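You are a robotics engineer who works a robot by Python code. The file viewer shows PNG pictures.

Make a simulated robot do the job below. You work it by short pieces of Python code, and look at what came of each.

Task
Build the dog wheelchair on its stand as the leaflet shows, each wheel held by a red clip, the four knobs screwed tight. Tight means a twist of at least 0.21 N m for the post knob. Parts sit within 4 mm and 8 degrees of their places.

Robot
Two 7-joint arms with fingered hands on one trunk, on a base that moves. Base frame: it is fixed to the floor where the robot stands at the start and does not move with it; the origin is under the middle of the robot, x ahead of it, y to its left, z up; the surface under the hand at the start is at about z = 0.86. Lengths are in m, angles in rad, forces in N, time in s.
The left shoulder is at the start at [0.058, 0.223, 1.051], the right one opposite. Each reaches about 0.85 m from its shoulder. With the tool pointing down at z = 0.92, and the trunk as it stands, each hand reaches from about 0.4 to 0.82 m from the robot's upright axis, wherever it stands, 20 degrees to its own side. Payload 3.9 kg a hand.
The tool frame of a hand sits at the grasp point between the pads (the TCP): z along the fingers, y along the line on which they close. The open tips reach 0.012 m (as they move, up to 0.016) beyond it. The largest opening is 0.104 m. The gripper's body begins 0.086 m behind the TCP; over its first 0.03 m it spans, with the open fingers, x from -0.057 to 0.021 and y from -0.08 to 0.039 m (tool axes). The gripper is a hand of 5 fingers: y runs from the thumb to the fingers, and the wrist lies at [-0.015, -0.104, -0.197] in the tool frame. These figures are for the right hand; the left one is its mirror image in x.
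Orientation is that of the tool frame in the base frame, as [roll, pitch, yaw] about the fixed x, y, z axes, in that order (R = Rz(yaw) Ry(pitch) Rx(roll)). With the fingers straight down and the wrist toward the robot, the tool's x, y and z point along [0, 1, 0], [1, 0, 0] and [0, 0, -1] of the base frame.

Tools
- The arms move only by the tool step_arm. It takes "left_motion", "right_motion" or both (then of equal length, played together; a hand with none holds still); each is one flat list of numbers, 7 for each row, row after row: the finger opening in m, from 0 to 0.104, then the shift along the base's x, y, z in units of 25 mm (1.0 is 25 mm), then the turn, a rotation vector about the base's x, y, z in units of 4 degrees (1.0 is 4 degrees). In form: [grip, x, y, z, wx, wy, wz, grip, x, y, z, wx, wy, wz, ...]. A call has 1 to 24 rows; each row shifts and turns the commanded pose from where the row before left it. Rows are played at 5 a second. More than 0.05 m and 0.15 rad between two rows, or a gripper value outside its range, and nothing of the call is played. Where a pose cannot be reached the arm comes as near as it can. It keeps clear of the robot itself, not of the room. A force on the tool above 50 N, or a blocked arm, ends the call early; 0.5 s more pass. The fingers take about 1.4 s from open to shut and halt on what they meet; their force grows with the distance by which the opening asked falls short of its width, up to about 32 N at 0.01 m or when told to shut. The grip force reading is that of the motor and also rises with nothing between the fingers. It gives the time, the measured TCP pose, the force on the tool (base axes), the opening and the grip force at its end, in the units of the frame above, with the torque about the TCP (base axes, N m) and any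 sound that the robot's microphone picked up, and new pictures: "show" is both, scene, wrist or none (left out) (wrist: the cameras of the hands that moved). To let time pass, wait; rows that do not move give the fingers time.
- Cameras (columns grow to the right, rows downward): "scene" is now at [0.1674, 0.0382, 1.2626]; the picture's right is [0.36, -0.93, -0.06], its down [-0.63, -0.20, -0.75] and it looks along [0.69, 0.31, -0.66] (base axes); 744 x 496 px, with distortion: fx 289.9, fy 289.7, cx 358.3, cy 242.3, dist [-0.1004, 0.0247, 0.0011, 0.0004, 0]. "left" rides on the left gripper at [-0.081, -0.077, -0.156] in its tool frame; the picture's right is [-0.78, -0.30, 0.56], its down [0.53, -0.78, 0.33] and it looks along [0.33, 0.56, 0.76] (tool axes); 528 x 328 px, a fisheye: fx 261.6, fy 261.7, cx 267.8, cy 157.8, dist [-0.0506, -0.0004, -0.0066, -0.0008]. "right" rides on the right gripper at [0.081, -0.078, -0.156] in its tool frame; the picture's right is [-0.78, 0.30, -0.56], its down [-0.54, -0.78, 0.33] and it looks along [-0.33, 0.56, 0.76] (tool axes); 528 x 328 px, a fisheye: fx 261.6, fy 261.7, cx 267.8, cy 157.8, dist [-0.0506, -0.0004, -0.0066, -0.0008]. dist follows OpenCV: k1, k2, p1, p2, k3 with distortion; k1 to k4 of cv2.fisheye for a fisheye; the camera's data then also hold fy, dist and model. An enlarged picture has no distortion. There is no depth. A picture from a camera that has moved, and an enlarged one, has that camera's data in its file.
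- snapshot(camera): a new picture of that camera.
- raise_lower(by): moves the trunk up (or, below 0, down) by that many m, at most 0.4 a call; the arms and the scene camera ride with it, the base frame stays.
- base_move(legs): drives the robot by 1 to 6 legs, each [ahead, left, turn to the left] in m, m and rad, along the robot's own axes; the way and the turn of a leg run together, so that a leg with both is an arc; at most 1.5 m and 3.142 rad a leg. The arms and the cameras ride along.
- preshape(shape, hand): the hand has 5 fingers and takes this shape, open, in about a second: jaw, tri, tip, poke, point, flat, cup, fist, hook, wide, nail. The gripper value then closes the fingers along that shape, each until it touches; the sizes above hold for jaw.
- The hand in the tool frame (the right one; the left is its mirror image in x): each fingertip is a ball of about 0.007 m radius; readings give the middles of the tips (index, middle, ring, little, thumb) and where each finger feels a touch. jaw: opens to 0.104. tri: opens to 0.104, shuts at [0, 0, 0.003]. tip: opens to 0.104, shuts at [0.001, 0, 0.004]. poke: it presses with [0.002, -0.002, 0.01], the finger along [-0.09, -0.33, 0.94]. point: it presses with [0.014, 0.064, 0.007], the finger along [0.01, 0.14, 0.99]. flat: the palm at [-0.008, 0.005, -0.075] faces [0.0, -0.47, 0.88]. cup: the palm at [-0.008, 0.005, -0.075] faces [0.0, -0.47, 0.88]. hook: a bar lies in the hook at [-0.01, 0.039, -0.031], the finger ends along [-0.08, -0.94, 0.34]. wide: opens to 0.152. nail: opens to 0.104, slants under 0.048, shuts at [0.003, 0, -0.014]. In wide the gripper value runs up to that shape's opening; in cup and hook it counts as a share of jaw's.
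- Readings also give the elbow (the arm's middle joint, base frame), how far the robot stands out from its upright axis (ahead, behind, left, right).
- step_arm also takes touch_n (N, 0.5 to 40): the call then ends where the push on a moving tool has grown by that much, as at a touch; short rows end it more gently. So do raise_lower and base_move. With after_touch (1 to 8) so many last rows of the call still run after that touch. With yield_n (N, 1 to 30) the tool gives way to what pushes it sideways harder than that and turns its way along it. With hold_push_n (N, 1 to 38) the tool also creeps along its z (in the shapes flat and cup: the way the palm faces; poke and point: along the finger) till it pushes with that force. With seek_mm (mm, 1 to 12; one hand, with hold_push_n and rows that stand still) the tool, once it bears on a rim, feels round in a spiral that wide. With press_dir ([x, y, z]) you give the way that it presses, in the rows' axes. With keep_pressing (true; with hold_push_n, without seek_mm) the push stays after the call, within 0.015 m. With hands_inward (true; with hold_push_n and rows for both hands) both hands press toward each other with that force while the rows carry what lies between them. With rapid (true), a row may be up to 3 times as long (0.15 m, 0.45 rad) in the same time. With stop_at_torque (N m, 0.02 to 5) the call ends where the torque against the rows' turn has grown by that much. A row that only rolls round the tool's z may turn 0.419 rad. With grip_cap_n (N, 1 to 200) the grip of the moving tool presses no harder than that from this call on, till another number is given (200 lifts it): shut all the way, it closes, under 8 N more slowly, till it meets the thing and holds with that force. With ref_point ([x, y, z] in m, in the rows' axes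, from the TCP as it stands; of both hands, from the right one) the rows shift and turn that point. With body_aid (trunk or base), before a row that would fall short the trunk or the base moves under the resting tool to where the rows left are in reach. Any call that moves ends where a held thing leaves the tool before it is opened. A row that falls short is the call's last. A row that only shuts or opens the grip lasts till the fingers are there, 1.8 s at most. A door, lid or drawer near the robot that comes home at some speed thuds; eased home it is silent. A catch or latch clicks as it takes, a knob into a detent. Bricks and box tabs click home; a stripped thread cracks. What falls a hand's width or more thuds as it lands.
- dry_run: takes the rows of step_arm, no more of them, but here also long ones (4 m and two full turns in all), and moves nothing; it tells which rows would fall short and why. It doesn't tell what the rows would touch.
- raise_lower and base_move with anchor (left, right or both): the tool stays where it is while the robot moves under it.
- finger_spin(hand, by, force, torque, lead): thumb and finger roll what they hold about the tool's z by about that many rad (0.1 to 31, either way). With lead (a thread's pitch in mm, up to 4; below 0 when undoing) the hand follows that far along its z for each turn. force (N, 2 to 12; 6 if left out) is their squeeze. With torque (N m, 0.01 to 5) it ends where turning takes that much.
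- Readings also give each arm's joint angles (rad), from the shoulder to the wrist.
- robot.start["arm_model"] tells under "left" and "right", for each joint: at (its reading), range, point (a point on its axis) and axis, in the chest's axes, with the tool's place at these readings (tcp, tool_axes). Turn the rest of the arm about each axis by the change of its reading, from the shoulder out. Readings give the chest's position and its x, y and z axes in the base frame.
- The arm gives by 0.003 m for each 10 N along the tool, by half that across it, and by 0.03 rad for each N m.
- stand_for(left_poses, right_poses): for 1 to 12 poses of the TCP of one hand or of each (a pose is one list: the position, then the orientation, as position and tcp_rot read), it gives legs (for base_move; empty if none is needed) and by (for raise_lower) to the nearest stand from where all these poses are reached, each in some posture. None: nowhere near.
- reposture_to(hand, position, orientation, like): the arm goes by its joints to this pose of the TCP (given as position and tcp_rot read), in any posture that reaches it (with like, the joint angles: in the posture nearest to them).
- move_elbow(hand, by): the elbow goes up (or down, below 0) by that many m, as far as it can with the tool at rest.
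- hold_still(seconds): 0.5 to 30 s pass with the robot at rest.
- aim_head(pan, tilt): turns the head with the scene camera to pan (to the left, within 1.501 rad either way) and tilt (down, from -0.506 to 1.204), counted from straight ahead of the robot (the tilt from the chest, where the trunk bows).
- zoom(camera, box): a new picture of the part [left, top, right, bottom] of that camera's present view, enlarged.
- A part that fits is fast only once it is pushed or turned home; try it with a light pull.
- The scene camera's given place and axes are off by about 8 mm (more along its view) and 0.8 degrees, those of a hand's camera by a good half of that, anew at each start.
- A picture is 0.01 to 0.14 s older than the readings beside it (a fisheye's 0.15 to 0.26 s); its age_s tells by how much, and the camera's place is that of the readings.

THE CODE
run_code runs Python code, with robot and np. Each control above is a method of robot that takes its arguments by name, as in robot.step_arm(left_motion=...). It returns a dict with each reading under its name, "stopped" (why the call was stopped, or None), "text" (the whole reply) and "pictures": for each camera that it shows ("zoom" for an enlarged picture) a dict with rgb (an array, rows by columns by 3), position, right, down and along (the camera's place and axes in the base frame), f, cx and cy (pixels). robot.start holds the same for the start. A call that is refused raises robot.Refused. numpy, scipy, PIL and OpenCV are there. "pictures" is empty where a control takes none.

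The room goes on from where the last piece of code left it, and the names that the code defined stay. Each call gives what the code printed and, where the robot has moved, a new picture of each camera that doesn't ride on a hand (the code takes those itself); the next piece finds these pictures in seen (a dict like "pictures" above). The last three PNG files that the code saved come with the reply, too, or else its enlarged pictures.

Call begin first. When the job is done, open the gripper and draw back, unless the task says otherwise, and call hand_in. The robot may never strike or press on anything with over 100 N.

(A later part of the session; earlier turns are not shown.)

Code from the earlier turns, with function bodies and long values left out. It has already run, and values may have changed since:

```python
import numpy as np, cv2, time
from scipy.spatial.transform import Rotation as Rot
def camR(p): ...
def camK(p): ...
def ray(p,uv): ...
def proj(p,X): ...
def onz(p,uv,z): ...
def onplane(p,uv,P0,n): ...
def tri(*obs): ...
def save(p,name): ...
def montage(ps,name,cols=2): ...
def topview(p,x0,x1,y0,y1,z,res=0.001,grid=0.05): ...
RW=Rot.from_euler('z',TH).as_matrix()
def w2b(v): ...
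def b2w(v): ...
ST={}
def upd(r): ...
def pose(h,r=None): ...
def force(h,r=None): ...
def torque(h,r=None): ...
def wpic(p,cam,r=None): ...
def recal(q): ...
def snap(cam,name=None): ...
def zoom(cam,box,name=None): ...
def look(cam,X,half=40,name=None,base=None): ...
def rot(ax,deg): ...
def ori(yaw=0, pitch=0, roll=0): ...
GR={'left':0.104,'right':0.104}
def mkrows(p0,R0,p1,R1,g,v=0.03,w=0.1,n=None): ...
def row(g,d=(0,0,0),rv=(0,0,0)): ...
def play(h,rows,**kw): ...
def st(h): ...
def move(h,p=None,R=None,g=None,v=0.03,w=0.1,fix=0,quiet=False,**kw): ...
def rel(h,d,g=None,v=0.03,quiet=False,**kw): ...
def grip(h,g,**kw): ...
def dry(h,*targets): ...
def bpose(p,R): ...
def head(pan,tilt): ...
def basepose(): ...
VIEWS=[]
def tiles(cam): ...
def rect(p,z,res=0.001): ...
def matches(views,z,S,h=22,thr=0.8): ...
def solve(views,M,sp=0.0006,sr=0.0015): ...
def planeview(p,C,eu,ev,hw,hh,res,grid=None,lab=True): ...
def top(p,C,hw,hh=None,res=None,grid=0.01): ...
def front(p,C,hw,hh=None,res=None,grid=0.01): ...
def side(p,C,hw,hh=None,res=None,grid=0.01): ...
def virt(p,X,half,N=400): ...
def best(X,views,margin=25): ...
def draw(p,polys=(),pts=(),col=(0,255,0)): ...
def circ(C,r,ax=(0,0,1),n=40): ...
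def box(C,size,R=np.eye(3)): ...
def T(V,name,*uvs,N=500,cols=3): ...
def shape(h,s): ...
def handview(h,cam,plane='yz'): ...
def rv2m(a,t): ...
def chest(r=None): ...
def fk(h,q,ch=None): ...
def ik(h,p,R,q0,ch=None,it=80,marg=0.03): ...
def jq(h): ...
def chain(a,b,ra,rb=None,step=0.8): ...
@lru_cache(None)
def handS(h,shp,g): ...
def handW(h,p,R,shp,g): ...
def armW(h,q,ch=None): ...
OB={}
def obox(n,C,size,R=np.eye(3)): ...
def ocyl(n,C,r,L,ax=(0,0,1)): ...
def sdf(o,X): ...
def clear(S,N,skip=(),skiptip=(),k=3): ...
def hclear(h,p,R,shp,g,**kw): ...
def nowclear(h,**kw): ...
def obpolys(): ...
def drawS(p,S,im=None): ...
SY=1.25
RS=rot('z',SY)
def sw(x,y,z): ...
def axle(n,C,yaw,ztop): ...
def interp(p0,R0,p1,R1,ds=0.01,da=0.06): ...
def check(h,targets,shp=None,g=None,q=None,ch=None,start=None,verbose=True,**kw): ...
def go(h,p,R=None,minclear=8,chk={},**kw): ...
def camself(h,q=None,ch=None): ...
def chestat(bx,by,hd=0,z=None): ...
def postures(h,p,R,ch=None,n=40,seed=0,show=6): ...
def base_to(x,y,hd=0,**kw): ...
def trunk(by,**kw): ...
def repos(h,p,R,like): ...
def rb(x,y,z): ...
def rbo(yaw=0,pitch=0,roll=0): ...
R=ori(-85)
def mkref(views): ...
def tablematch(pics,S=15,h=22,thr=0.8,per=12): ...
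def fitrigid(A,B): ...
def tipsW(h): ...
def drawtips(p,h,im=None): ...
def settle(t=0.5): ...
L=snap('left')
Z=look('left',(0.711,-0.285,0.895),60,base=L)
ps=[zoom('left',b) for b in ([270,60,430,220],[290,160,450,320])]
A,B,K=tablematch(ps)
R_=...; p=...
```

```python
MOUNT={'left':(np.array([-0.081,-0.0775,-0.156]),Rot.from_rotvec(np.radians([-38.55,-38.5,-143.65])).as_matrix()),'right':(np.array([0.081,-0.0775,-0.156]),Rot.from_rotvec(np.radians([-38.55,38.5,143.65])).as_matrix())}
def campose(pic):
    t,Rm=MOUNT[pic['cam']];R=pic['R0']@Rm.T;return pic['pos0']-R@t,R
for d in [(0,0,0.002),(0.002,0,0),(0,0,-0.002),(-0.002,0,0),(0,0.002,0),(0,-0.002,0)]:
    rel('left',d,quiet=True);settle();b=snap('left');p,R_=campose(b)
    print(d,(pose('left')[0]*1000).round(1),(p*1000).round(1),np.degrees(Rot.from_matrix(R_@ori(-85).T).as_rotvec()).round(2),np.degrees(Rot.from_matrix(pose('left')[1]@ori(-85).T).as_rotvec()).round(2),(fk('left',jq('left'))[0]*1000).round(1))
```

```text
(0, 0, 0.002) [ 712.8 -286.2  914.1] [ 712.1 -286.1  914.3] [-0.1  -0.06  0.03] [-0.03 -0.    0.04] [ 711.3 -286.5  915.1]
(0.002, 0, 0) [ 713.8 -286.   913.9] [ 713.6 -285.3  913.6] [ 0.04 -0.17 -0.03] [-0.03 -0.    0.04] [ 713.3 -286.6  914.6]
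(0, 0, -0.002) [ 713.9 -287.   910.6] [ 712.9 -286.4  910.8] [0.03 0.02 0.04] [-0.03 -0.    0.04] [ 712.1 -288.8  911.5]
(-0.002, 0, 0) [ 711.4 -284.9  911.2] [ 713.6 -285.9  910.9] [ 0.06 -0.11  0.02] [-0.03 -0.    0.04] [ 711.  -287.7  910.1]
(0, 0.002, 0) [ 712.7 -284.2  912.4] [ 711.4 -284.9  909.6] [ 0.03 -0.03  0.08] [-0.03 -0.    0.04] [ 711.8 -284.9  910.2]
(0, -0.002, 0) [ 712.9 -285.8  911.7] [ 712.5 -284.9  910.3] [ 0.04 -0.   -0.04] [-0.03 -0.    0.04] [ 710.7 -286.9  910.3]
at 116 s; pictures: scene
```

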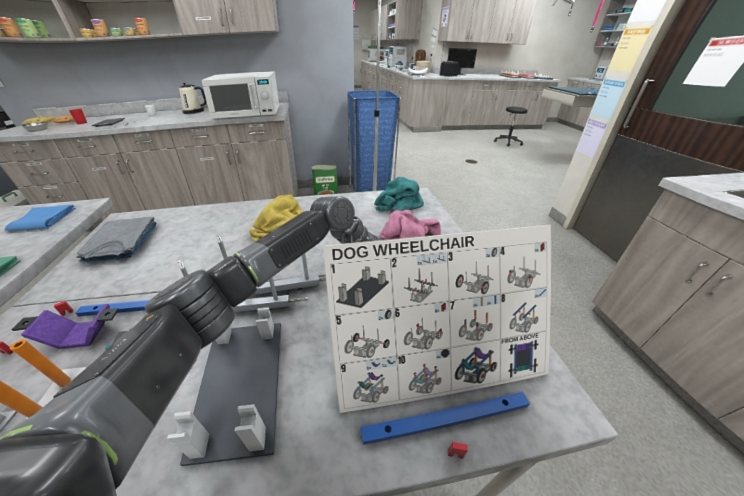

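```python
lib8=r'''
EST={}
def rawpose(h,r=None):
    r=r or ST
    return b2w(r[h+'_position']), RW.T@Rot.from_euler('xyz',r[h+'_tcp_rot']).as_matrix()
def fuse(h,m,sd=0.0008):
    e=EST[h];inn=m-e['p']
    if np.linalg.norm(inn)>2.3*np.sqrt(3*(e['P']+sd*sd)): e['p']=m.copy();e['P']=sd*sd;return
    K=e['P']/(e['P']+sd*sd);e['p']=e['p']+K*inn;e['P']*=1-K
def upd(r,deltas={},reset=False):
    if 'left_position' not in r: return r
    ST.clear();ST.update(r)
    for h in('left','right'):
        m,R=rawpose(h)
        if h not in EST or reset or (h in deltas and deltas[h] is None): EST[h]=dict(p=m.copy(),P=0.0008**2,last=m,cam=False);continue
        e=EST[h]
        if h in deltas:
            d=deltas[h];e['p']=e['p']+d;e['P']+=0.0002**2+(0.002*np.linalg.norm(d))**2
        if np.linalg.norm(m-e['last'])>0.0004:
            if h not in deltas: e['P']+=0.0004**2
            fuse(h,m);e['cam']=False
        e['last']=m
    return r
def pose(h,r=None):
    if r is not None: return rawpose(h,r)
    return EST[h]['p'].copy(),rawpose(h)[1]
def play(h,rows,**kw):
    r=None
    for i in range(0,len(rows),24):
        rr=np.array(rows[i:i+24],float)
        r=robot.step_arm(**{h+'_motion':[float(x) for x in rr.ravel()]},**kw)
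        odd=r['stopped'] or any(k in kw for k in('hold_push_n','yield_n','ref_point','seek_mm'))
        upd(r,{h:None if odd else b2w(rr[:,1:4].sum(0)*0.025)})
        for l in r['text'].split('\n'):
            if l.split(':')[0] not in KEYS0 and not l.startswith('at '): print('  >',l)
        if r['stopped']: print('STOPPED:',r['stopped']); break
    GR[h]=rows[-1][0]
    return r
KEYS0=set(robot.start.keys())
def wpic(p,cam,r=None):
    q=dict(p); q['cam']=cam
    q['pos0']=b2w(p['position']); R=RW.T@camR(p); U,_,V=np.linalg.svd(R); q['R0']=U@V
    if cam!='scene':
        pm,Rm=campose(q);e=EST[cam]
        if not e['cam']: fuse(cam,pm);e['cam']=True
        pe,Re=pose(cam);Re=Rot.from_matrix(np.array([Re,Rm])).mean().as_matrix()
        q['raw']=(q['pos0'],q['R0']);q['tool']=(pe,Re)
        q['pos0']=pe+Re@MOUNT[cam][0];q['R0']=Re@MOUNT[cam][1]
    return recal(q)
def intool(q,h=None):
    p,R=q['tool'] if h is None else pose(h);o=dict(q);o['position']=R.T@(q['position']-p)
    for k in('right','down','along'):o[k]=R.T@q[k]
    return o
def tipsT(q): return drawS(intool(q),np.c_[np.array(ST[q['cam']+'_fingertips']),np.full(5,0.007)])
'''
open('lib8.py','w').write(lib8);exec(lib8)
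upd(dict(ST))
for d in [(0,0,0.002),(0,0,-0.002)]:
    rel('left',d);settle();L=snap('left')
Z=look('left',(0.711,-0.285,0.895),60,base=L)
ZR=zoom('right',[180,110,340,270])
montage([tipsT(Z),top(Z,(0.705,-0.283,0.884),0.04,grid=0.005),tipsT(ZR)],'b.png',3)
```

```text
> left joints allow a turn about the tool's z of: [0.524, -2.618]
left p [ 0.7123 -0.2855  0.9139] yaw,pitch,roll -85.0 0.0 0.0 F [-0.1 -0.1 -0.3] T [ 0.03 -0.01  0.01] gap 0.0575 gf 0.1
  > left joints allow a turn about the tool's z of: [0.524, -2.618]
left p [ 0.712  -0.2854  0.9112] yaw,pitch,roll -85.0 0.0 0.0 F [-0.2  0.4  0.1] T [-0.01 -0.01  0.02] gap 0.0575 gf 0.0
at 118 s; pictures: scene, b.png
```

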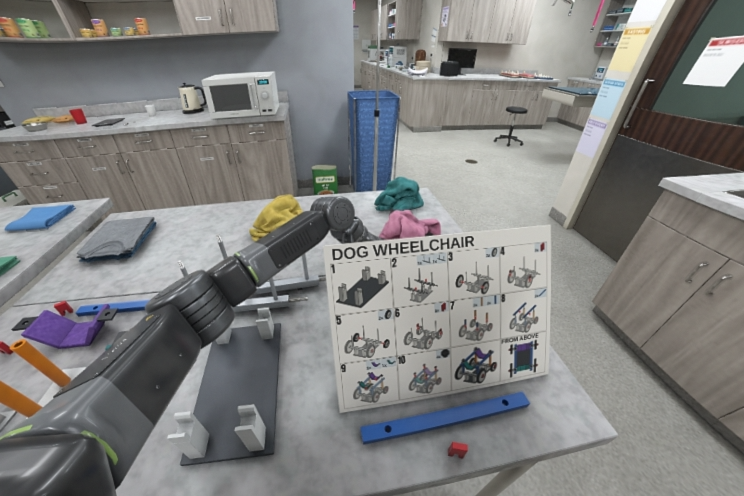

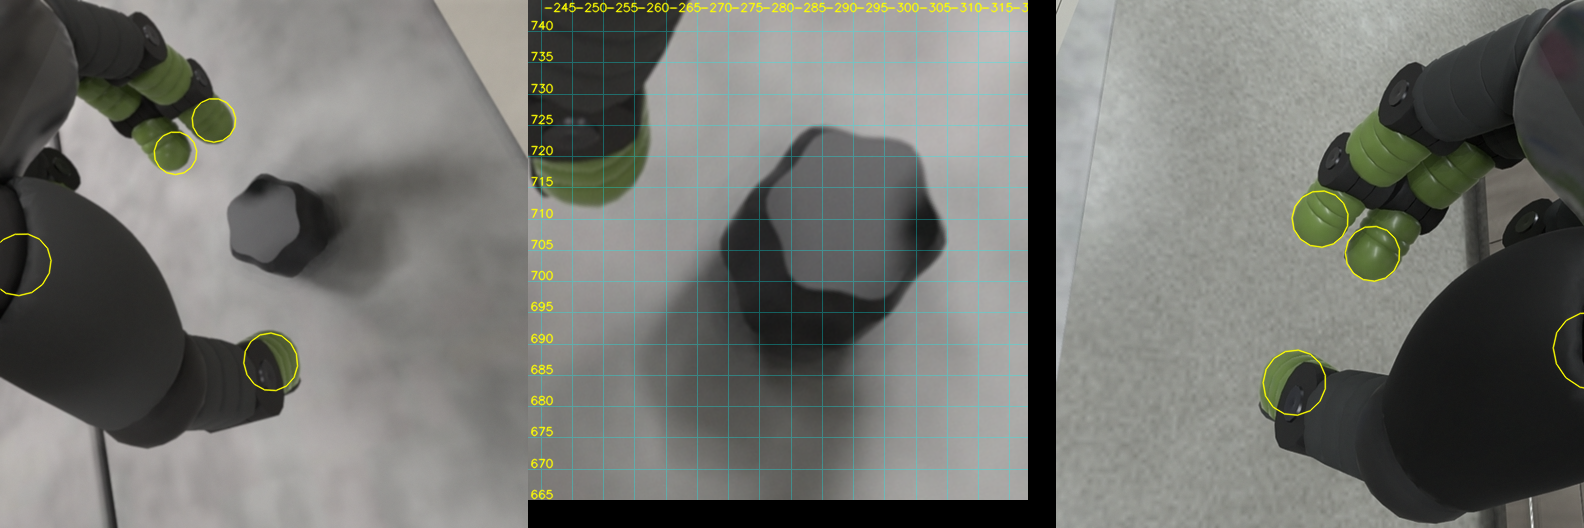

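```python
KEYS0|={"left joints allow a turn about the tool's z of","right joints allow a turn about the tool's z of"}
move('left',(0.7095,-0.2885,0.905),ori(-85),g=0.052)
move('left',(0.7095,-0.2885,0.881),ori(-85),v=0.008,touch_n=4)
r=grip('left',0.0,grip_cap_n=12);print(r['text'])
L=snap('left');Z=look('left',(0.711,-0.285,0.885),50,base=L);save(tipsT(Z),'b.png')
```

```text
left p [ 0.7097 -0.2886  0.905 ] yaw,pitch,roll -85.0 0.0 0.0 F [-0.1  0.9 -0.8] T [ 0.    0.   -0.02] gap 0.0506 gf 0.1
left p [ 0.7097 -0.2884  0.8809] yaw,pitch,roll -85.0 0.0 0.0 F [-0.1 -0.5 -0.4] T [ 0.01  0.02 -0.01] gap 0.0518 gf 0.0
  > left_mean force: [-0.15, -0.15, 0.22]
  > left_touch: [[-0.0072, 0.0141, 0.0043], [0.0057, 0.0132, 0.0039], -, -, [-0.0001, -0.0157, 0.0029]]
  > right_mean force: [0.24, 0.11, 0.13]
left p [ 0.7097 -0.2882  0.8809] yaw,pitch,roll -85.0 0.0 0.0 F [ 0.6 -0.7 -0.6] T [ 0.03 -0.02 -0.04] gap 0.0238 gf 12.4
clock: 122.0
left_position: [0.7607, -0.0879, 0.8809]
left_tcp_rot: [3.141, 0.0, 0.358]
left_force: [0.8, -0.5, -0.6]
left_mean force: [-0.15, -0.15, 0.22]
left_ft_torque: [0.03, -0.01, -0.04]
left_finger_gap: 0.0238
left_grasp_force: 12.4
left_shape: tri
left_fingertips: [[-0.0091, 0.0173, 0.0041], [0.0088, 0.0167, 0.0038], [0.0251, -0.0073, -0.0599], [0.0363, -0.0073, -0.066], [-0.0002, -0.021, 0.003]]
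left_touch: [[-0.0072, 0.0141, 0.0043], [0.0057, 0.0132, 0.0039], -, -, [-0.0001, -0.0157, 0.0029]]
left_joint angles: [1.183, 0.335, -1.044, 0.998, 1.424, -1.126, -0.682]
left_elbow: [0.4817, 0.1725, 1.0652]
right_position: [0.453, -0.5026, 1.2476]
right_tcp_rot: [-3.138, -0.003, 1.503]
right_force: [0.4, -1.3, 0.1]
right_mean force: [0.24, 0.11, 0.13]
right_ft_torque: [-0.03, -0.04, -0.02]
right_finger_gap: 0.0228
right_grasp_force: 0.2
right_shape: tri
right_fingertips: [[0.0088, 0.0194, 0.0038], [-0.0085, 0.0194, 0.004], [-0.0257, -0.0075, -0.0562], [-0.0376, -0.0081, -0.0607], [0.0004, -0.0199, 0.0031]]
right_joint angles: [2.073, 1.36, -1.086, 2.025, -1.459, 1.868, -2.47]
right_elbow: [0.1972, -0.6623, 1.2291]
left joints allow a turn about the tool's z of: [0.524, -2.618]
trunk travel left (down, up): [-0.298, 0.094]
robot x, y, heading: [0.1478, -0.1137, -0.073]
stands out: [0.677, 0.368, 0.393, 0.612]
chest position: [0.1274, -0.1181, 1.1828]
chest axes: [[0.9969, -0.0715, -0.0335], [0.0716, 0.9974, 0.0013], [0.0333, -0.0037, 0.9994]]
head pan, tilt: [0.202, 0.599]
at 122 s; pictures: scene, b.png
```

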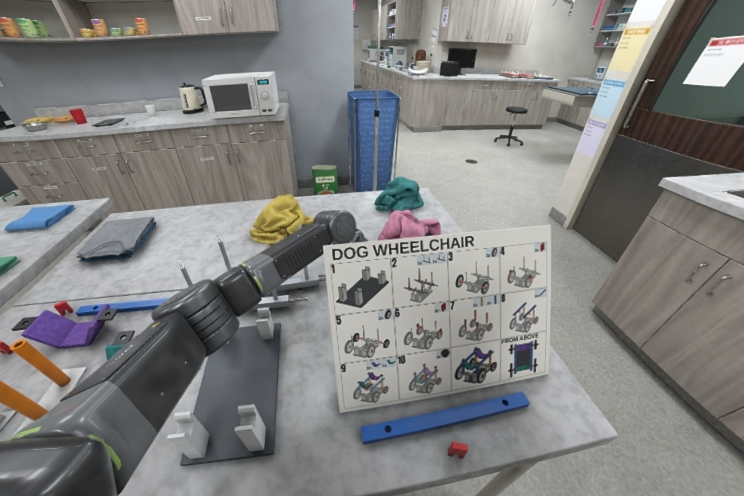

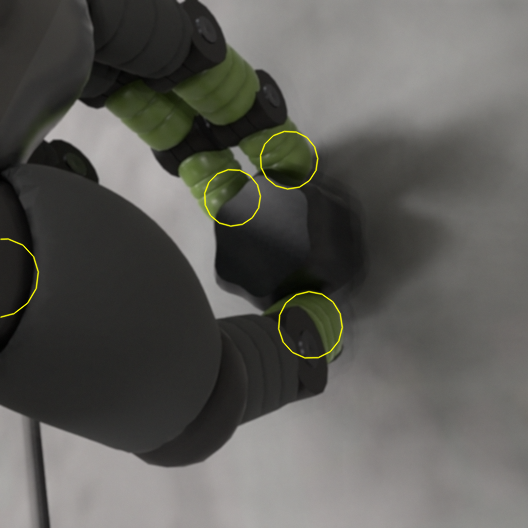

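```python
KEYS0|={'left_mean force','right_mean force'}
R=ori(-85)
rel('left',(0,0,0.025),v=0.01)
go('left',(0.742,-0.284,0.93),R,v=0.015)
go('left',(0.745,-0.283,1.0),R,v=0.02)
go('left',(0.745,-0.26,1.19),R)
go('left',(0.6,-0.05,1.19),ori(-60))
settle();L=snap('left');Z=look('left',pose('left')[0],50,base=L)
S=snap('scene');Z2=look('scene',pose('left')[0],25,base=S)
montage([tipsT(Z),Z2],'b.png')
```

```text
> left_touch: [[-0.0071, 0.0143, 0.0033], [0.0066, 0.0128, 0.0042], -, -, [-0.0018, -0.0155, 0.0033]]
left p [ 0.71   -0.2879  0.9057] yaw,pitch,roll -85.0 0.0 0.0 F [-0.   0.3  0.2] T [ 0.01  0.01 -0.02] gap 0.0238 gf 12.1
  > left_touch: [[-0.0066, 0.0139, 0.0038], [0.007, 0.0123, 0.0037], -, -, [-0.0013, -0.0164, 0.0027]]
left p [ 0.7415 -0.2842  0.9303] yaw,pitch,roll -85.2 -0.1 -0.1 F [-0.4 -0.2 -0.3] T [ 0.03 -0.01  0.  ] gap 0.0238 gf 11.7
  > left_touch: [[-0.0064, 0.0138, 0.004], [0.0072, 0.0131, 0.0042], -, -, [-0.0009, -0.0151, 0.0028]]
left p [ 0.7452 -0.2835  0.9997] yaw,pitch,roll -85.2 -0.1 -0.0 F [-0.3  0.3 -0.8] T [ 0.   -0.02 -0.01] gap 0.0238 gf 12.0
  > left_touch: [[-0.0058, 0.0138, 0.0046], [0.0076, 0.0131, 0.0046], -, -, [-0.0018, -0.0159, 0.003]]
left p [ 0.7446 -0.2603  1.1902] yaw,pitch,roll -84.8 -0.2 -0.2 F [-0.3 -0.4  0. ] T [ 0.03 -0.03  0.02] gap 0.0245 gf 12.0
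  > left_touch: [[-0.0061, 0.014, 0.0036], [0.0074, 0.0125, 0.0044], -, -, [0.0001, -0.0167, 0.0022]]
left p [ 0.5999 -0.0497  1.1894] yaw,pitch,roll -60.4 0.0 0.3 F [ 0.8 -0.6  0.2] T [-0.01  0.01  0.  ] gap 0.0229 gf 12.3
at 130 s; pictures: scene, b.png
```

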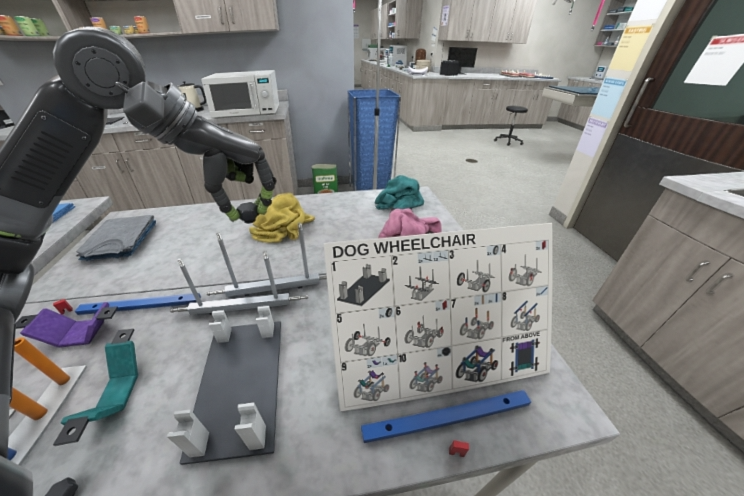

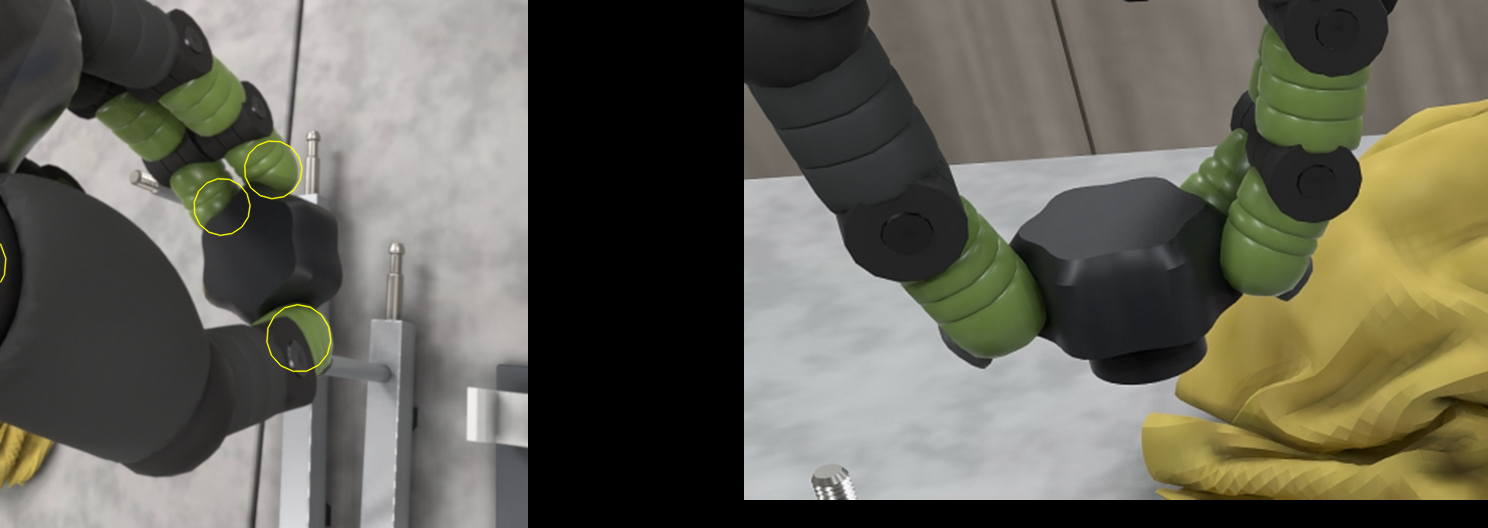

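```python
def base_to(x,y,hd=0,**kw):
    (x0,y0),h0=basepose();d=rot('z',-np.degrees(h0))@np.array([x-x0,y-y0,0]);dh=np.radians(hd)-h0
    legs=[]
    if kw.pop('turnfirst',False) and abs(dh)>0.01:
        legs.append([0,0,float(dh)]);d=rot('z',-hd)@np.array([x-x0,y-y0,0]);dh=0
    if np.linalg.norm(d)>0.003: legs.append([float(d[0]),float(d[1]),0])
    if abs(dh)>0.01: legs.append([0,0,float(dh)])
    if not legs: return
    r=upd(robot.base_move(legs=legs,**kw),reset=True);b=basepose();print('base',b[0],round(np.degrees(b[1]),1),r['stopped']);return r
def trunk(by,**kw):
    r=upd(robot.raise_lower(by=by,**kw),reset=True);print('trunk',chest()[0],ST['trunk travel left (down, up)'],r['stopped'])
def repos(h,p,R,like):
    q,ok=ik(h,np.array(p,float),R,like);assert ok
    P,E=bpose(p,R);r=upd(robot.reposture_to(hand=h,position=P,orientation=E,like=[float(v) for v in q]),{h:None});print(r['stopped'],jq(h));st(h);return r
KEYS0|={'left_touch','right_touch'}
def touch(h): print(h,'touch',[l for l in ST['text'].split('\n') if l.startswith(h+'_touch')],'tips',np.array(ST[h+'_fingertips'])[[0,1,4]].tolist())
obox('railR',(0.40,-0.352,0.869),(0.022,0.31,0.016),rot('z',2.5));obox('clipR',(0.345,-0.345,0.88),(0.012,0.026,0.038))
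base_to(-0.09,-0.2,-20)
R=ori(-40)
check('left',[(np.array([0.348,-0.235,1.05]),R),(np.array([0.348,-0.235,0.885]),R)])
go('left',(0.348,-0.235,1.05),R)
go('left',(0.348,-0.235,0.90),R)
S=head(0.2,0.8);settle();look('scene',pose('left')[0],50,'a.png');
```

```text
base [-0.0981 -0.2002] -19.8 None
 to [ 0.348 -0.235  1.05 ] ik True hand (126, 'leafgusset', 'curl') arm (151, 'pillarNL', 'upper')  cam 48 q [ 1.38  0.79 -1.06  2.18  1.1  -1.56  0.91]
 to [ 0.348 -0.235  0.885] ik True hand (8, 'railR', 'tipF') arm (107, 'pillarNL', 'elbow')  cam 48 q [ 1.04  0.82 -1.26  2.15  0.68 -1.27  0.94]
left p [ 0.3486 -0.2352  1.0489] yaw,pitch,roll -40.0 -0.0 -0.3 F [ 0.7 -0.2  0.3] T [0.02 0.03 0.03] gap 0.0224 gf 12.1
left p [ 0.3487 -0.2343  0.8997] yaw,pitch,roll -40.2 -0.2 0.2 F [-0.5  0.1 -0.1] T [-0.02 -0.04 -0.01] gap 0.0227 gf 11.6
at 137 s; pictures: scene, a.png
```

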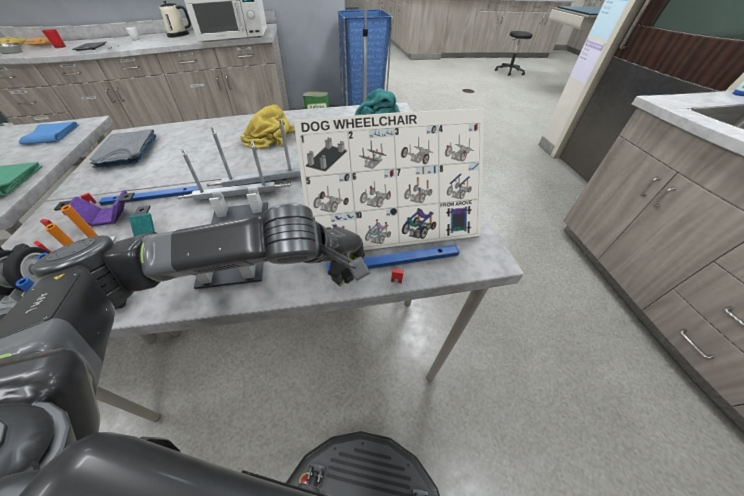

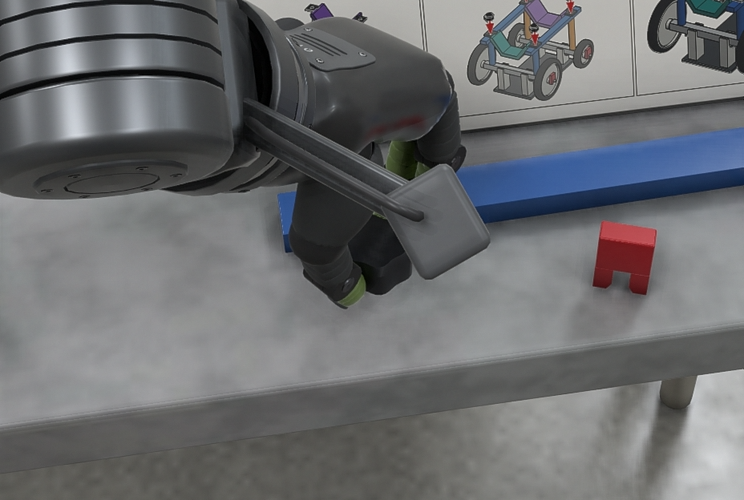

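```python
move('left',(0.341,-0.232,0.892),R,quiet=True)
rel('left',(0,0,-0.016),v=0.002,touch_n=2.5)
grip('left',0.044)
rel('left',(0,0,0.06),v=0.015)
go('left',(0.36,-0.15,1.15),ori(-30))
settle();look('scene',(0.341,-0.232,0.88),30,'a.png');
```

```text
> stopped in row 8 (left hand): the force on the tool changed by as much as was asked; the commanded pose now lies on the row's line, as far along as the tool got
STOPPED: stopped in row 8 (left hand): the force on the tool changed by as much as was asked; the commanded pose now lies on the row's line, as far along as the tool got
left p [ 0.3415 -0.2324  0.8796] yaw,pitch,roll -39.6 0.1 -0.1 F [-0.3  0.8  0.5] T [ 0.02 -0.05  0.01] gap 0.0222 gf 11.5
left p [ 0.3414 -0.2323  0.879 ] yaw,pitch,roll -39.6 0.1 -0.1 F [-0.7 -0.1  0. ] T [0.03 0.06 0.01] gap 0.0427 gf 0.1
left p [ 0.3405 -0.232   0.9384] yaw,pitch,roll -39.6 0.1 -0.1 F [0.  0.4 0.4] T [ 0.   -0.03  0.  ] gap 0.0427 gf 0.0
left p [ 0.359  -0.1496  1.1503] yaw,pitch,roll -30.0 0.2 0.1 F [-0.1 -0.2  0.2] T [ 0.04  0.01 -0.01] gap 0.0427 gf 0.1
at 147 s; pictures: scene, a.png
```

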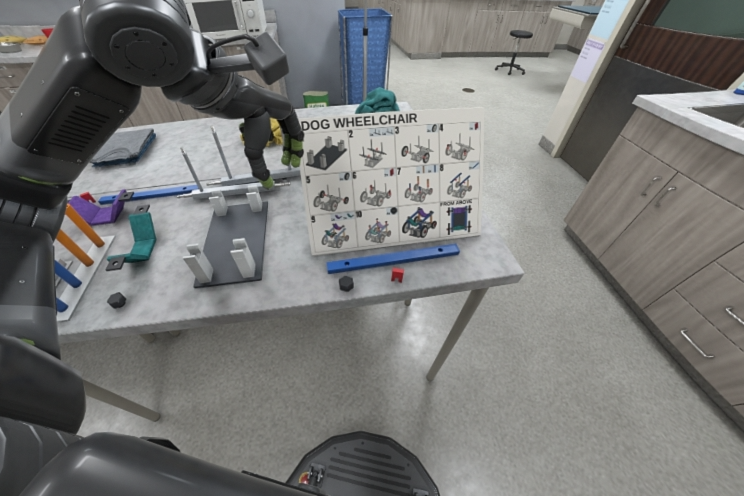

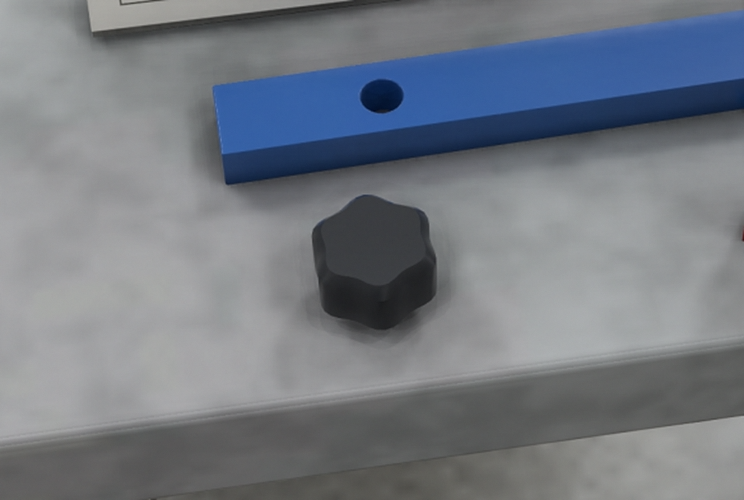

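```python
ocyl('knobD',(0.341,-0.232,0.874),0.017,0.026);ocyl('knobC',(0.36,0.27,0.874),0.017,0.026);ocyl('knobA',(0.3367,0.491,0.874),0.017,0.026);ocyl('knobB',(0.555,0.598,0.874),0.017,0.026)
OB_now=dict(OB)
ZN,ZF=0.945,0.92
axle('A1',sw(-0.11,0,ZN),SY,0.148);axle('A2',sw(0.11,0,ZF),SY,0.173)
def wheelob(n,C,r,ax=None):
    ax=RS[:,1] if ax is None else ax
    ocyl(n,C,r,0.022,ax)
print('WHEELS')
for nm,sx,z,r,s in(('NL',-0.11,ZN,0.075,1),('NR',-0.11,ZN,0.075,-1),('FL',0.11,ZF,0.05,1),('FR',0.11,ZF,0.05,-1)):
    for h in('left','right'):
      for yaw in(-90,90):
        res=[]
        for tilt in range(-60,61,15):
          for ang in range(-75,76,15):
            if abs(ang-tilt)>45: continue
            R=RS@rot('y',tilt)@ori(yaw);w=[]
            for yy,g in((0.184,0.022),(0.16,0.022),(0.137,0.022),(0.137,0.036)):
                p=sw(sx,s*yy,z)+RS@rot('y',ang)@np.array([0,0,r-0.008])-R@np.array([0,0,0.003])
                w.append(hclear(h,p,R,'tri',g,k=1)[0])
            res.append((min(w),tilt,ang))
        res.sort(key=lambda t:-t[0][0]+0.05*abs(t[1])+0.1*abs(t[2]-t[1]));print(nm,h,yaw,res[:4])
    wheelob('w'+nm,sw(sx,s*0.134,z),r)
print('CLIPS')
for nm,sx,z,s in(('NL',-0.11,ZN,1),('NR',-0.11,ZN,-1),('FL',0.11,ZF,1),('FR',0.11,ZF,-1)):
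    for h in('left','right'):
      for yaw in(0,180):
        res=[]
        for lean in range(0,61,5):
            R=RS@rot('x',-s*lean)@ori(yaw);p=sw(sx,s*0.153,z+0.018)-R@np.array([0,0,0.003])
            res.append((min(hclear(h,p+[0,0,dz],R,'tip',g,k=1,skiptip=('w',))[0] for dz,g in((0,0.022),(0,0.036),(0.025,0.022))),lean))
        res.sort(key=lambda t:-t[0][0]);print(nm,h,yaw,res[:4])
OB_asm=dict(OB);OB.clear();OB.update(OB_now)
```

```text
WHEELS
NL left -90 [((45, 'A1postL', 'tipF'), -60, -60), ((45, 'A1postL', 'tipF'), 60, 60), ((44, 'A1bar', 'tipF'), -60, -75), ((43, 'A1bar', 'tipF'), -45, -60)]
NL left 90 [((48, 'A1bar', 'tipT'), -60, -75), ((46, 'A1bar', 'tipT'), -60, -60), ((48, 'A1bar', 'tipT'), -45, -75), ((46, 'A1bar', 'tipT'), -45, -60)]
NL right -90 [((45, 'A1postL', 'tipF'), -60, -60), ((45, 'A1postL', 'tipF'), 60, 60), ((45, 'A1bar', 'tipF'), -60, -75), ((44, 'A1bar', 'tipF'), 60, 75)]
NL right 90 [((48, 'A1bar', 'tipT'), -60, -75), ((46, 'A1bar', 'tipT'), -60, -60), ((48, 'A1bar', 'tipT'), -45, -75), ((46, 'A1bar', 'tipT'), -45, -60)]
NR left -90 [((48, 'A1bar', 'tipT'), -60, -75), ((46, 'A1bar', 'tipT'), -60, -60), ((48, 'A1bar', 'tipT'), -45, -75), ((46, 'A1bar', 'tipT'), -45, -60)]
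NR left 90 [((45, 'A1postR', 'tipF'), -60, -60), ((45, 'A1bar', 'tipF'), -60, -75), ((43, 'A1bar', 'tipF'), -45, -60), ((43, 'A1bar', 'tipF'), -45, -75)]
NR right -90 [((48, 'A1bar', 'tipT'), -60, -75), ((46, 'A1bar', 'tipT'), -60, -60), ((48, 'A1bar', 'tipT'), -45, -75), ((46, 'A1bar', 'tipT'), -45, -60)]
NR right 90 [((45, 'A1postR', 'tipF'), -60, -60), ((44, 'A1bar', 'tipF'), -60, -75), ((43, 'A1bar', 'tipF'), -45, -60), ((42, 'A1bar', 'tipF'), -45, -75)]
FL left -90 [((21, 'A2bar', 'tipF'), 60, 60), ((19, 'A2postL', 'tipF'), 45, 45), ((18, 'A2postL', 'tipF'), -45, -45), ((20, 'A2bar', 'tipF'), 60, 75)]
FL left 90 [((23, 'A2bar', 'tipT'), 60, 75), ((21, 'A2bar', 'tipT'), 60, 60), ((20, 'A2bar', 'tipT'), 45, 45), ((23, 'A2bar', 'tipT'), 45, 75)]
FL right -90 [((21, 'A2bar', 'tipF'), 60, 60), ((18, 'A2postL', 'tipF'), 45, 45), ((19, 'A2bar', 'tipF'), 60, 45), ((19, 'A2bar', 'tipF'), 60, 75)]
FL right 90 [((23, 'A2bar', 'tipT'), 60, 75), ((21, 'A2bar', 'tipT'), 60, 60), ((20, 'A2bar', 'tipT'), 45, 45), ((23, 'A2bar', 'tipT'), 45, 75)]
FR left -90 [((23, 'A2bar', 'tipT'), 60, 75), ((21, 'A2bar', 'tipT'), 60, 60), ((20, 'A2bar', 'tipT'), 45, 45), ((23, 'A2bar', 'tipT'), 45, 75)]
FR left 90 [((21, 'A2bar', 'tipF'), 60, 60), ((18, 'A2postR', 'tipF'), 45, 45), ((19, 'A2bar', 'tipF'), 60, 45), ((19, 'A2bar', 'tipF'), 60, 75)]
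FR right -90 [((23, 'A2bar', 'tipT'), 60, 75), ((21, 'A2bar', 'tipT'), 60, 60), ((20, 'A2bar', 'tipT'), 45, 45), ((23, 'A2bar', 'tipT'), 45, 75)]
FR right 90 [((21, 'A2bar', 'tipF'), 60, 60), ((19, 'A2postR', 'tipF'), 45, 45), ((20, 'A2bar', 'tipF'), 60, 75), ((19, 'A2bar', 'tipF'), 45, 60)]
CLIPS
NL left 0 [((5, 'wNL', 'finger'), 50), ((5, 'wNL', 'finger'), 55), ((5, 'wNL', 'finger'), 60), ((4, 'wNL', 'finger'), 45)]
NL left 180 [((6, 'wNL', 'finger'), 45), ((5, 'wNL', 'curl'), 40), ((1, 'wNL', 'curl'), 35), ((-2, 'wNL', 'curl'), 30)]
NL right 0 [((7, 'wNL', 'finger'), 60), ((6, 'wNL', 'finger'), 45), ((6, 'wNL', 'finger'), 50), ((6, 'wNL', 'finger'), 55)]
NL right 180 [((5, 'wNL', 'finger'), 50), ((5, 'wNL', 'finger'), 55), ((5, 'wNL', 'finger'), 60), ((4, 'wNL', 'finger'), 45)]
NR left 0 [((7, 'wNR', 'finger'), 60), ((6, 'wNR', 'finger'), 45), ((6, 'wNR', 'finger'), 50), ((6, 'wNR', 'finger'), 55)]
NR left 180 [((3, 'wNR', 'finger'), 35), ((3, 'wNR', 'finger'), 40), ((2, 'wNR', 'finger'), 25), ((2, 'wNR', 'finger'), 30)]
NR right 0 [((5, 'wNR', 'finger'), 50), ((5, 'wNR', 'finger'), 55), ((5, 'wNR', 'finger'), 60), ((4, 'wNR', 'finger'), 45)]
NR right 180 [((6, 'wNR', 'finger'), 45), ((5, 'wNR', 'curl'), 40), ((1, 'wNR', 'curl'), 35), ((0, 'leaf', 'cam'), 50)]
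FL left 0 [((5, 'wFL', 'finger'), 50), ((5, 'wFL', 'finger'), 55), ((4, 'wFL', 'finger'), 45), ((3, 'wFL', 'finger'), 35)]
FL left 180 [((7, 'wFL', 'finger'), 60), ((6, 'wFL', 'finger'), 40), ((6, 'wFL', 'finger'), 45), ((6, 'wFL', 'finger'), 50)]
FL right 0 [((6, 'tubeO2', 'cam'), 40), ((5, 'wFL', 'finger'), 30), ((5, 'wFL', 'finger'), 35), ((4, 'wFL', 'finger'), 20)]
FL right 180 [((5, 'wFL', 'finger'), 50), ((5, 'wFL', 'finger'), 55), ((5, 'wFL', 'finger'), 60), ((4, 'wFL', 'finger'), 45)]
FR left 0 [((-2, 'wFR', 'curl'), 5), ((-3, 'wFR', 'curl'), 0), ((-8, 'leaf', 'flange'), 10), ((-20, 'leaf', 'flange'), 15)]
FR left 180 [((5, 'wFR', 'finger'), 50), ((5, 'wFR', 'finger'), 55), ((5, 'wFR', 'finger'), 60), ((4, 'wFR', 'finger'), 45)]
FR right 0 [((-14, 'leaf', 'flange'), 0), ((-26, 'leaf', 'flange'), 5), ((-34, 'leaf', 'flange'), 10), ((-34, 'leaf', 'flange'), 15)]
FR right 180 [((7, 'wFR', 'finger'), 60), ((6, 'wFR', 'finger'), 40), ((6, 'wFR', 'finger'), 45), ((6, 'wFR', 'finger'), 50)]
at 147 s; pictures: none, as the robot has not moved
```

```python
go('left',rb(0.36,0.33,1.2),rbo(-10));print(jq('left'))
go('right',rb(0.4,-0.15,1.25),rbo(0));print(jq('right'))
for b in[(0.0,0.1,0),(0.02,0.2,0)]:
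    ch=chestat(*b);print(b)
    postures('right',(0.7075,0.047,0.88),ori(1.4),ch,show=3);postures('right',(0.405,0.014,0.948),ori(1.4),ch,show=3)
base_to(0.02,0.17,0,turnfirst=True)
S=head(-0.2,0.7)
```

```text
left p [ 0.3523 -0.0116  1.1995] yaw,pitch,roll -30.1 0.1 0.1 F [ 0.2 -0.5 -0.2] T [-0.    0.02  0.  ] gap 0.0427 gf 0.1
[ 1.576  1.311 -0.691  2.091  1.627 -1.775  0.578]
right p [ 0.2285 -0.4759  1.2493] yaw,pitch,roll -19.6 -0.3 0.1 F [-0.1 -0.2  0.3] T [ 0.04 -0.    0.03] gap 0.0228 gf 0.1
[ 2.187  0.75  -1.33   1.948 -1.539  1.768 -1.946]
(0.0, 0.1, 0)
   (88, 'A1postR', 'fore') 48 [ 0.35 -0.1   1.19] [ 1.67 -0.04 -2.4   0.66  1.82 -0.63  0.81]
   (87, 'A1postR', 'fore') 48 [ 0.35 -0.09  1.19] [ 1.68 -0.05 -2.43  0.66 -1.29  0.62 -2.33]
   (87, 'A1postR', 'fore') 48 [ 0.35 -0.11  1.17] [ 1.6   0.02 -2.1   0.66 -1.63  0.74 -2.31]
   (169, 'pillarNR', 'fore') 48 [ 0.28 -0.22  1.36] [ 2.26  0.34 -2.4   2.26 -2.18  0.96 -1.04]
   (102, 'clipR', 'upper') 48 [ 0.27 -0.28  1.03] [ 1.03  0.56 -1.09  2.26 -2.54  1.85 -1.88]
   (92, 'knobD', 'upper') 48 [ 0.26 -0.27  1.02] [ 0.97  0.53 -1.03  2.26  0.56 -1.89  1.21]
(0.02, 0.2, 0)
   (88, 'A1postR', 'fore') 48 [ 0.36 -0.08  1.23] [ 1.8   0.21 -2.47  1.   -1.45  0.5  -2.22]
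   (87, 'A1postR', 'fore') 48 [ 0.35 -0.13  1.11] [ 1.36  0.38 -1.43  1.   -2.21  0.97 -2.41]
   (87, 'A1postR', 'fore') 48 [ 0.36 -0.12  1.17] [ 1.62  0.35 -1.99  1.   -1.84  0.74 -2.26]
   (124, 'knobD', 'upper') 48 [ 0.2  -0.26  1.02] [ 0.75  0.84 -0.74  2.42 -2.48  1.76 -2.1 ]
   (169, 'pillarNR', 'fore') 48 [ 0.24 -0.25  1.31] [ 2.27  0.79 -2.48  2.42 -2.32  1.01 -1.32]
   (169, 'pillarNR', 'fore') 48 [ 0.24 -0.23  1.34] [-0.79  2.43  0.55  2.42  0.8  -0.92  1.92]
base [0.026  0.1659] 0.3 None
at 156 s; pictures: scene
```

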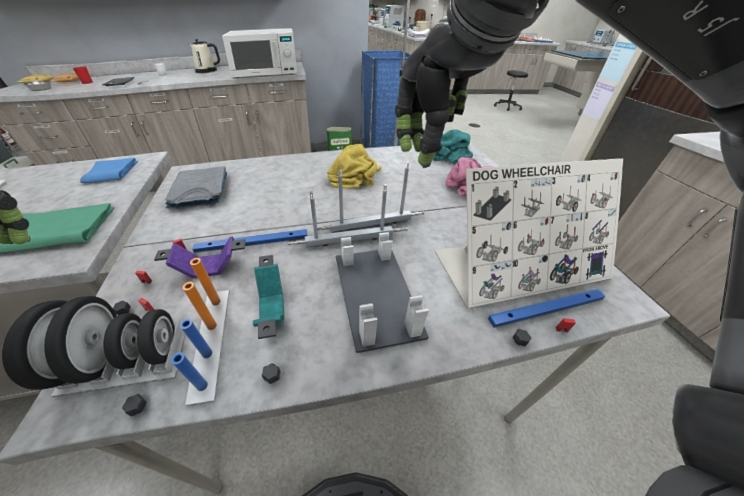

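```python
settle()
Za=look('scene',sw(-0.11,-0.048,0.94),22);Zb=look('scene',sw(0.11,-0.048,0.92),20)
go('right',(0.47,-0.02,1.06),ori(1.3));settle();B=snap('right')
Zc=look('right',sw(-0.11,0.048,0.945),25,base=B);Zd=look('right',sw(-0.11,-0.048,0.945),25,base=B)
montage([Za,Zb,Zc,Zd],'a.png')
montage([top(Zc,sw(-0.11,0.048,0.956),0.03,grid=0.005),top(Zd,sw(-0.11,-0.048,0.956),0.03,grid=0.005),side(Za,sw(-0.11,-0.036,0.94),0.03,grid=0.005),side(Zd,sw(-0.11,-0.036,0.94),0.03,grid=0.005)],'b.png')
```

```text
right p [ 0.4699 -0.0195  1.0605] yaw,pitch,roll 1.2 -0.0 -0.2 F [-0.2 -0.6  0.5] T [-0.01  0.01  0.03] gap 0.0228 gf 0.1
at 160 s; pictures: scene, a.png, b.png
```

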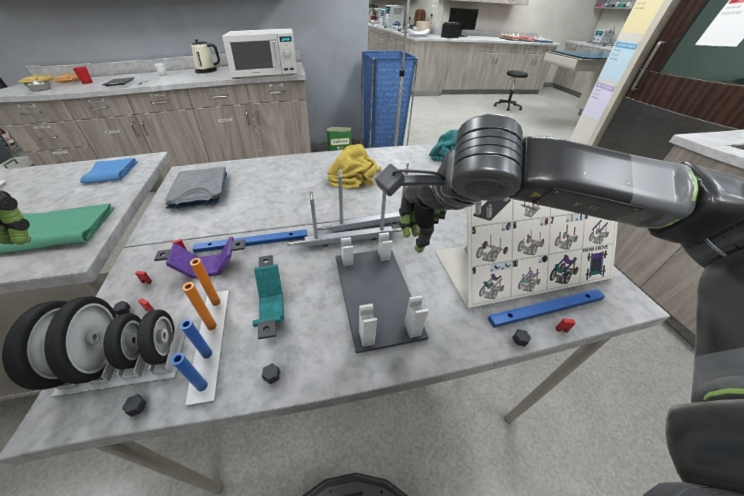

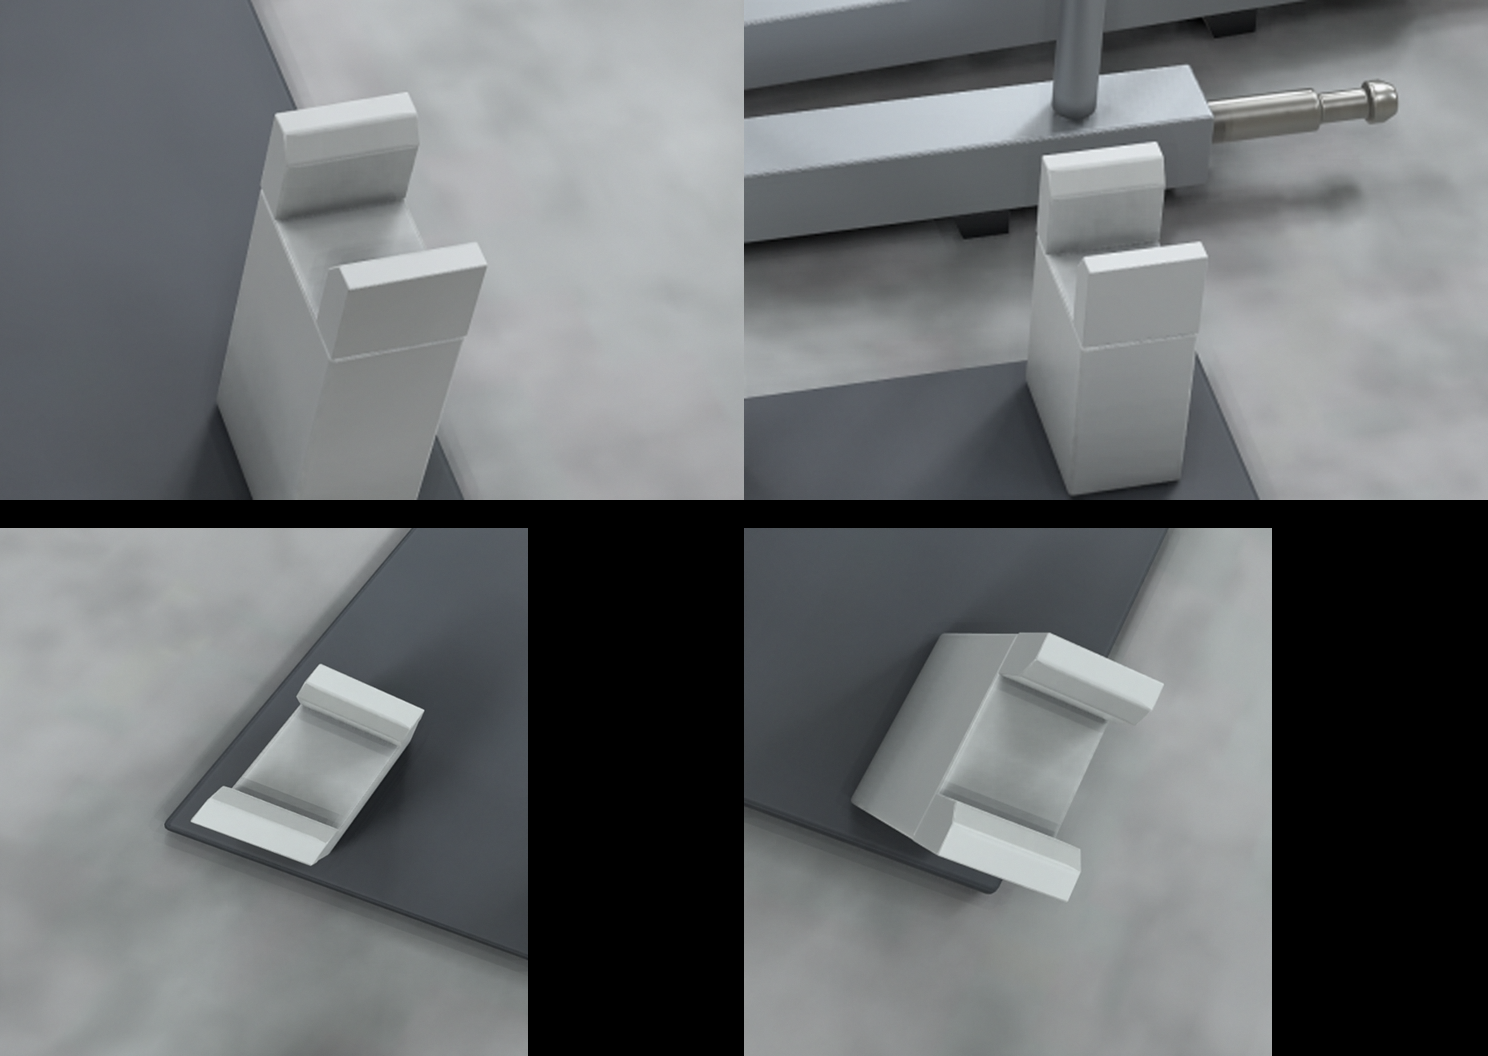

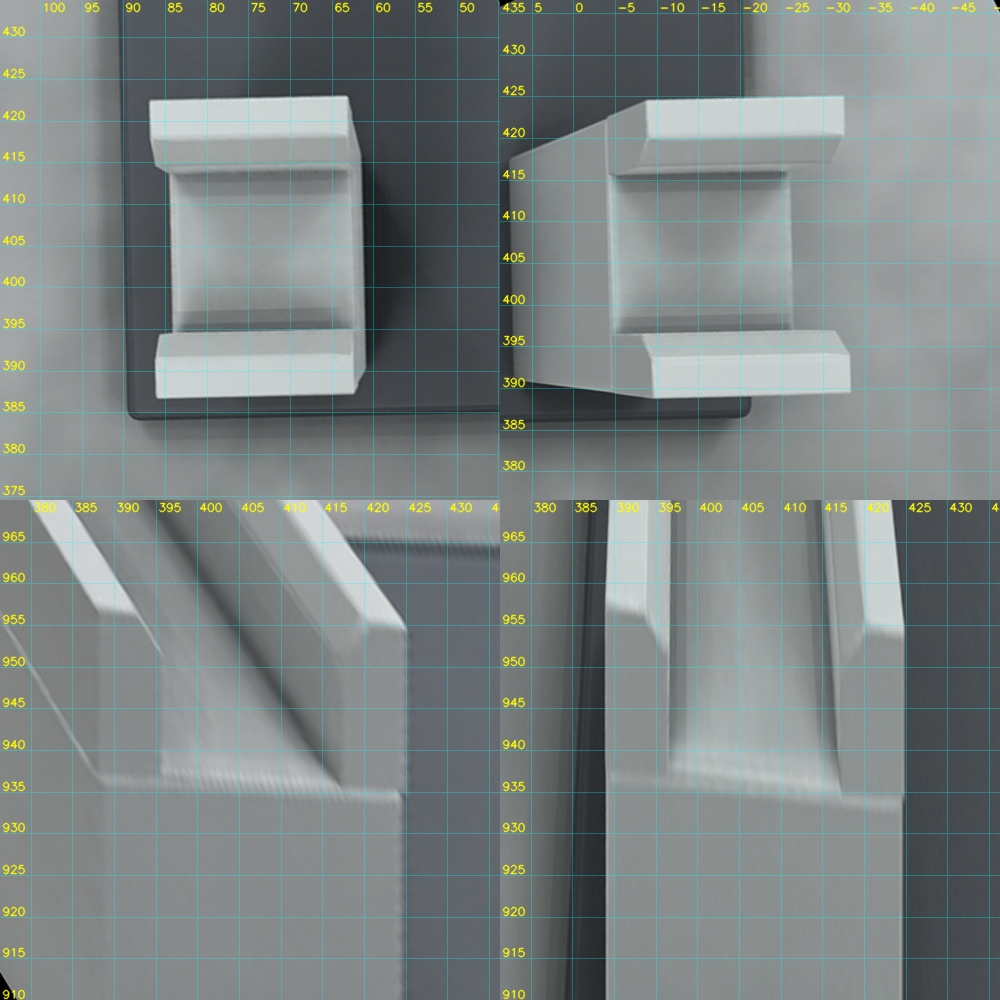

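```python
SC=np.array([0.5158,0.0292,0.0]);ZN,ZF=0.946,0.921
R=ori(1.4)
grip('right',0.04)
go('right',(0.66,0.045,1.08),R)
check('right',[(np.array([0.7075,0.046,1.06]),R),(np.array([0.7075,0.046,0.93]),R),(np.array([0.7075,0.046,0.882]),R)])
settle();B=snap('right');Z1=look('right',(0.7075,0.12,0.89),55,base=B);Z2=look('right',(0.7075,0.0,0.89),55,base=B)
Z3=look('right',(0.626,0.08,0.93),25,base=B)
montage([top(Z1,(0.72,0.14,0.887),0.07,grid=0.01),top(Z2,(0.72,0.0,0.887),0.07,grid=0.01),top(Z3,sw(0.11,0.048,0.931),0.03,grid=0.005)],'a.png',3)
```

```text
right p [ 0.4699 -0.0193  1.0608] yaw,pitch,roll 1.2 -0.0 -0.2 F [0.3 0.8 0. ] T [-0.01 -0.04 -0.01] gap 0.0377 gf 0.1
right p [0.6597 0.0447 1.0791] yaw,pitch,roll 1.2 0.0 0.1 F [-0.4 -0.5  0. ] T [-0.01  0.   -0.03] gap 0.0377 gf 0.1
 to [0.708 0.046 1.06 ] ik True hand (16, 'A2postL', 'tipF') arm (141, 'leaf', 'fore')  cam 48 q [ 1.73  0.34 -1.54  1.01 -1.92  1.18 -2.42]
 to [0.708 0.046 0.93 ] ik True hand (5, 'A2postL', 'finger') arm (94, 'leaf', 'fore')  cam 48 q [ 1.53  0.34 -1.62  1.02 -2.05  0.99 -2.31]
 to [0.708 0.046 0.882] ik True hand (0, 'A2bar', 'finger') arm (85, 'leaf', 'fore')  cam 48 q [ 1.46  0.32 -1.64  0.98 -2.1   0.91 -2.29]
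at 163 s; pictures: scene, a.png
```

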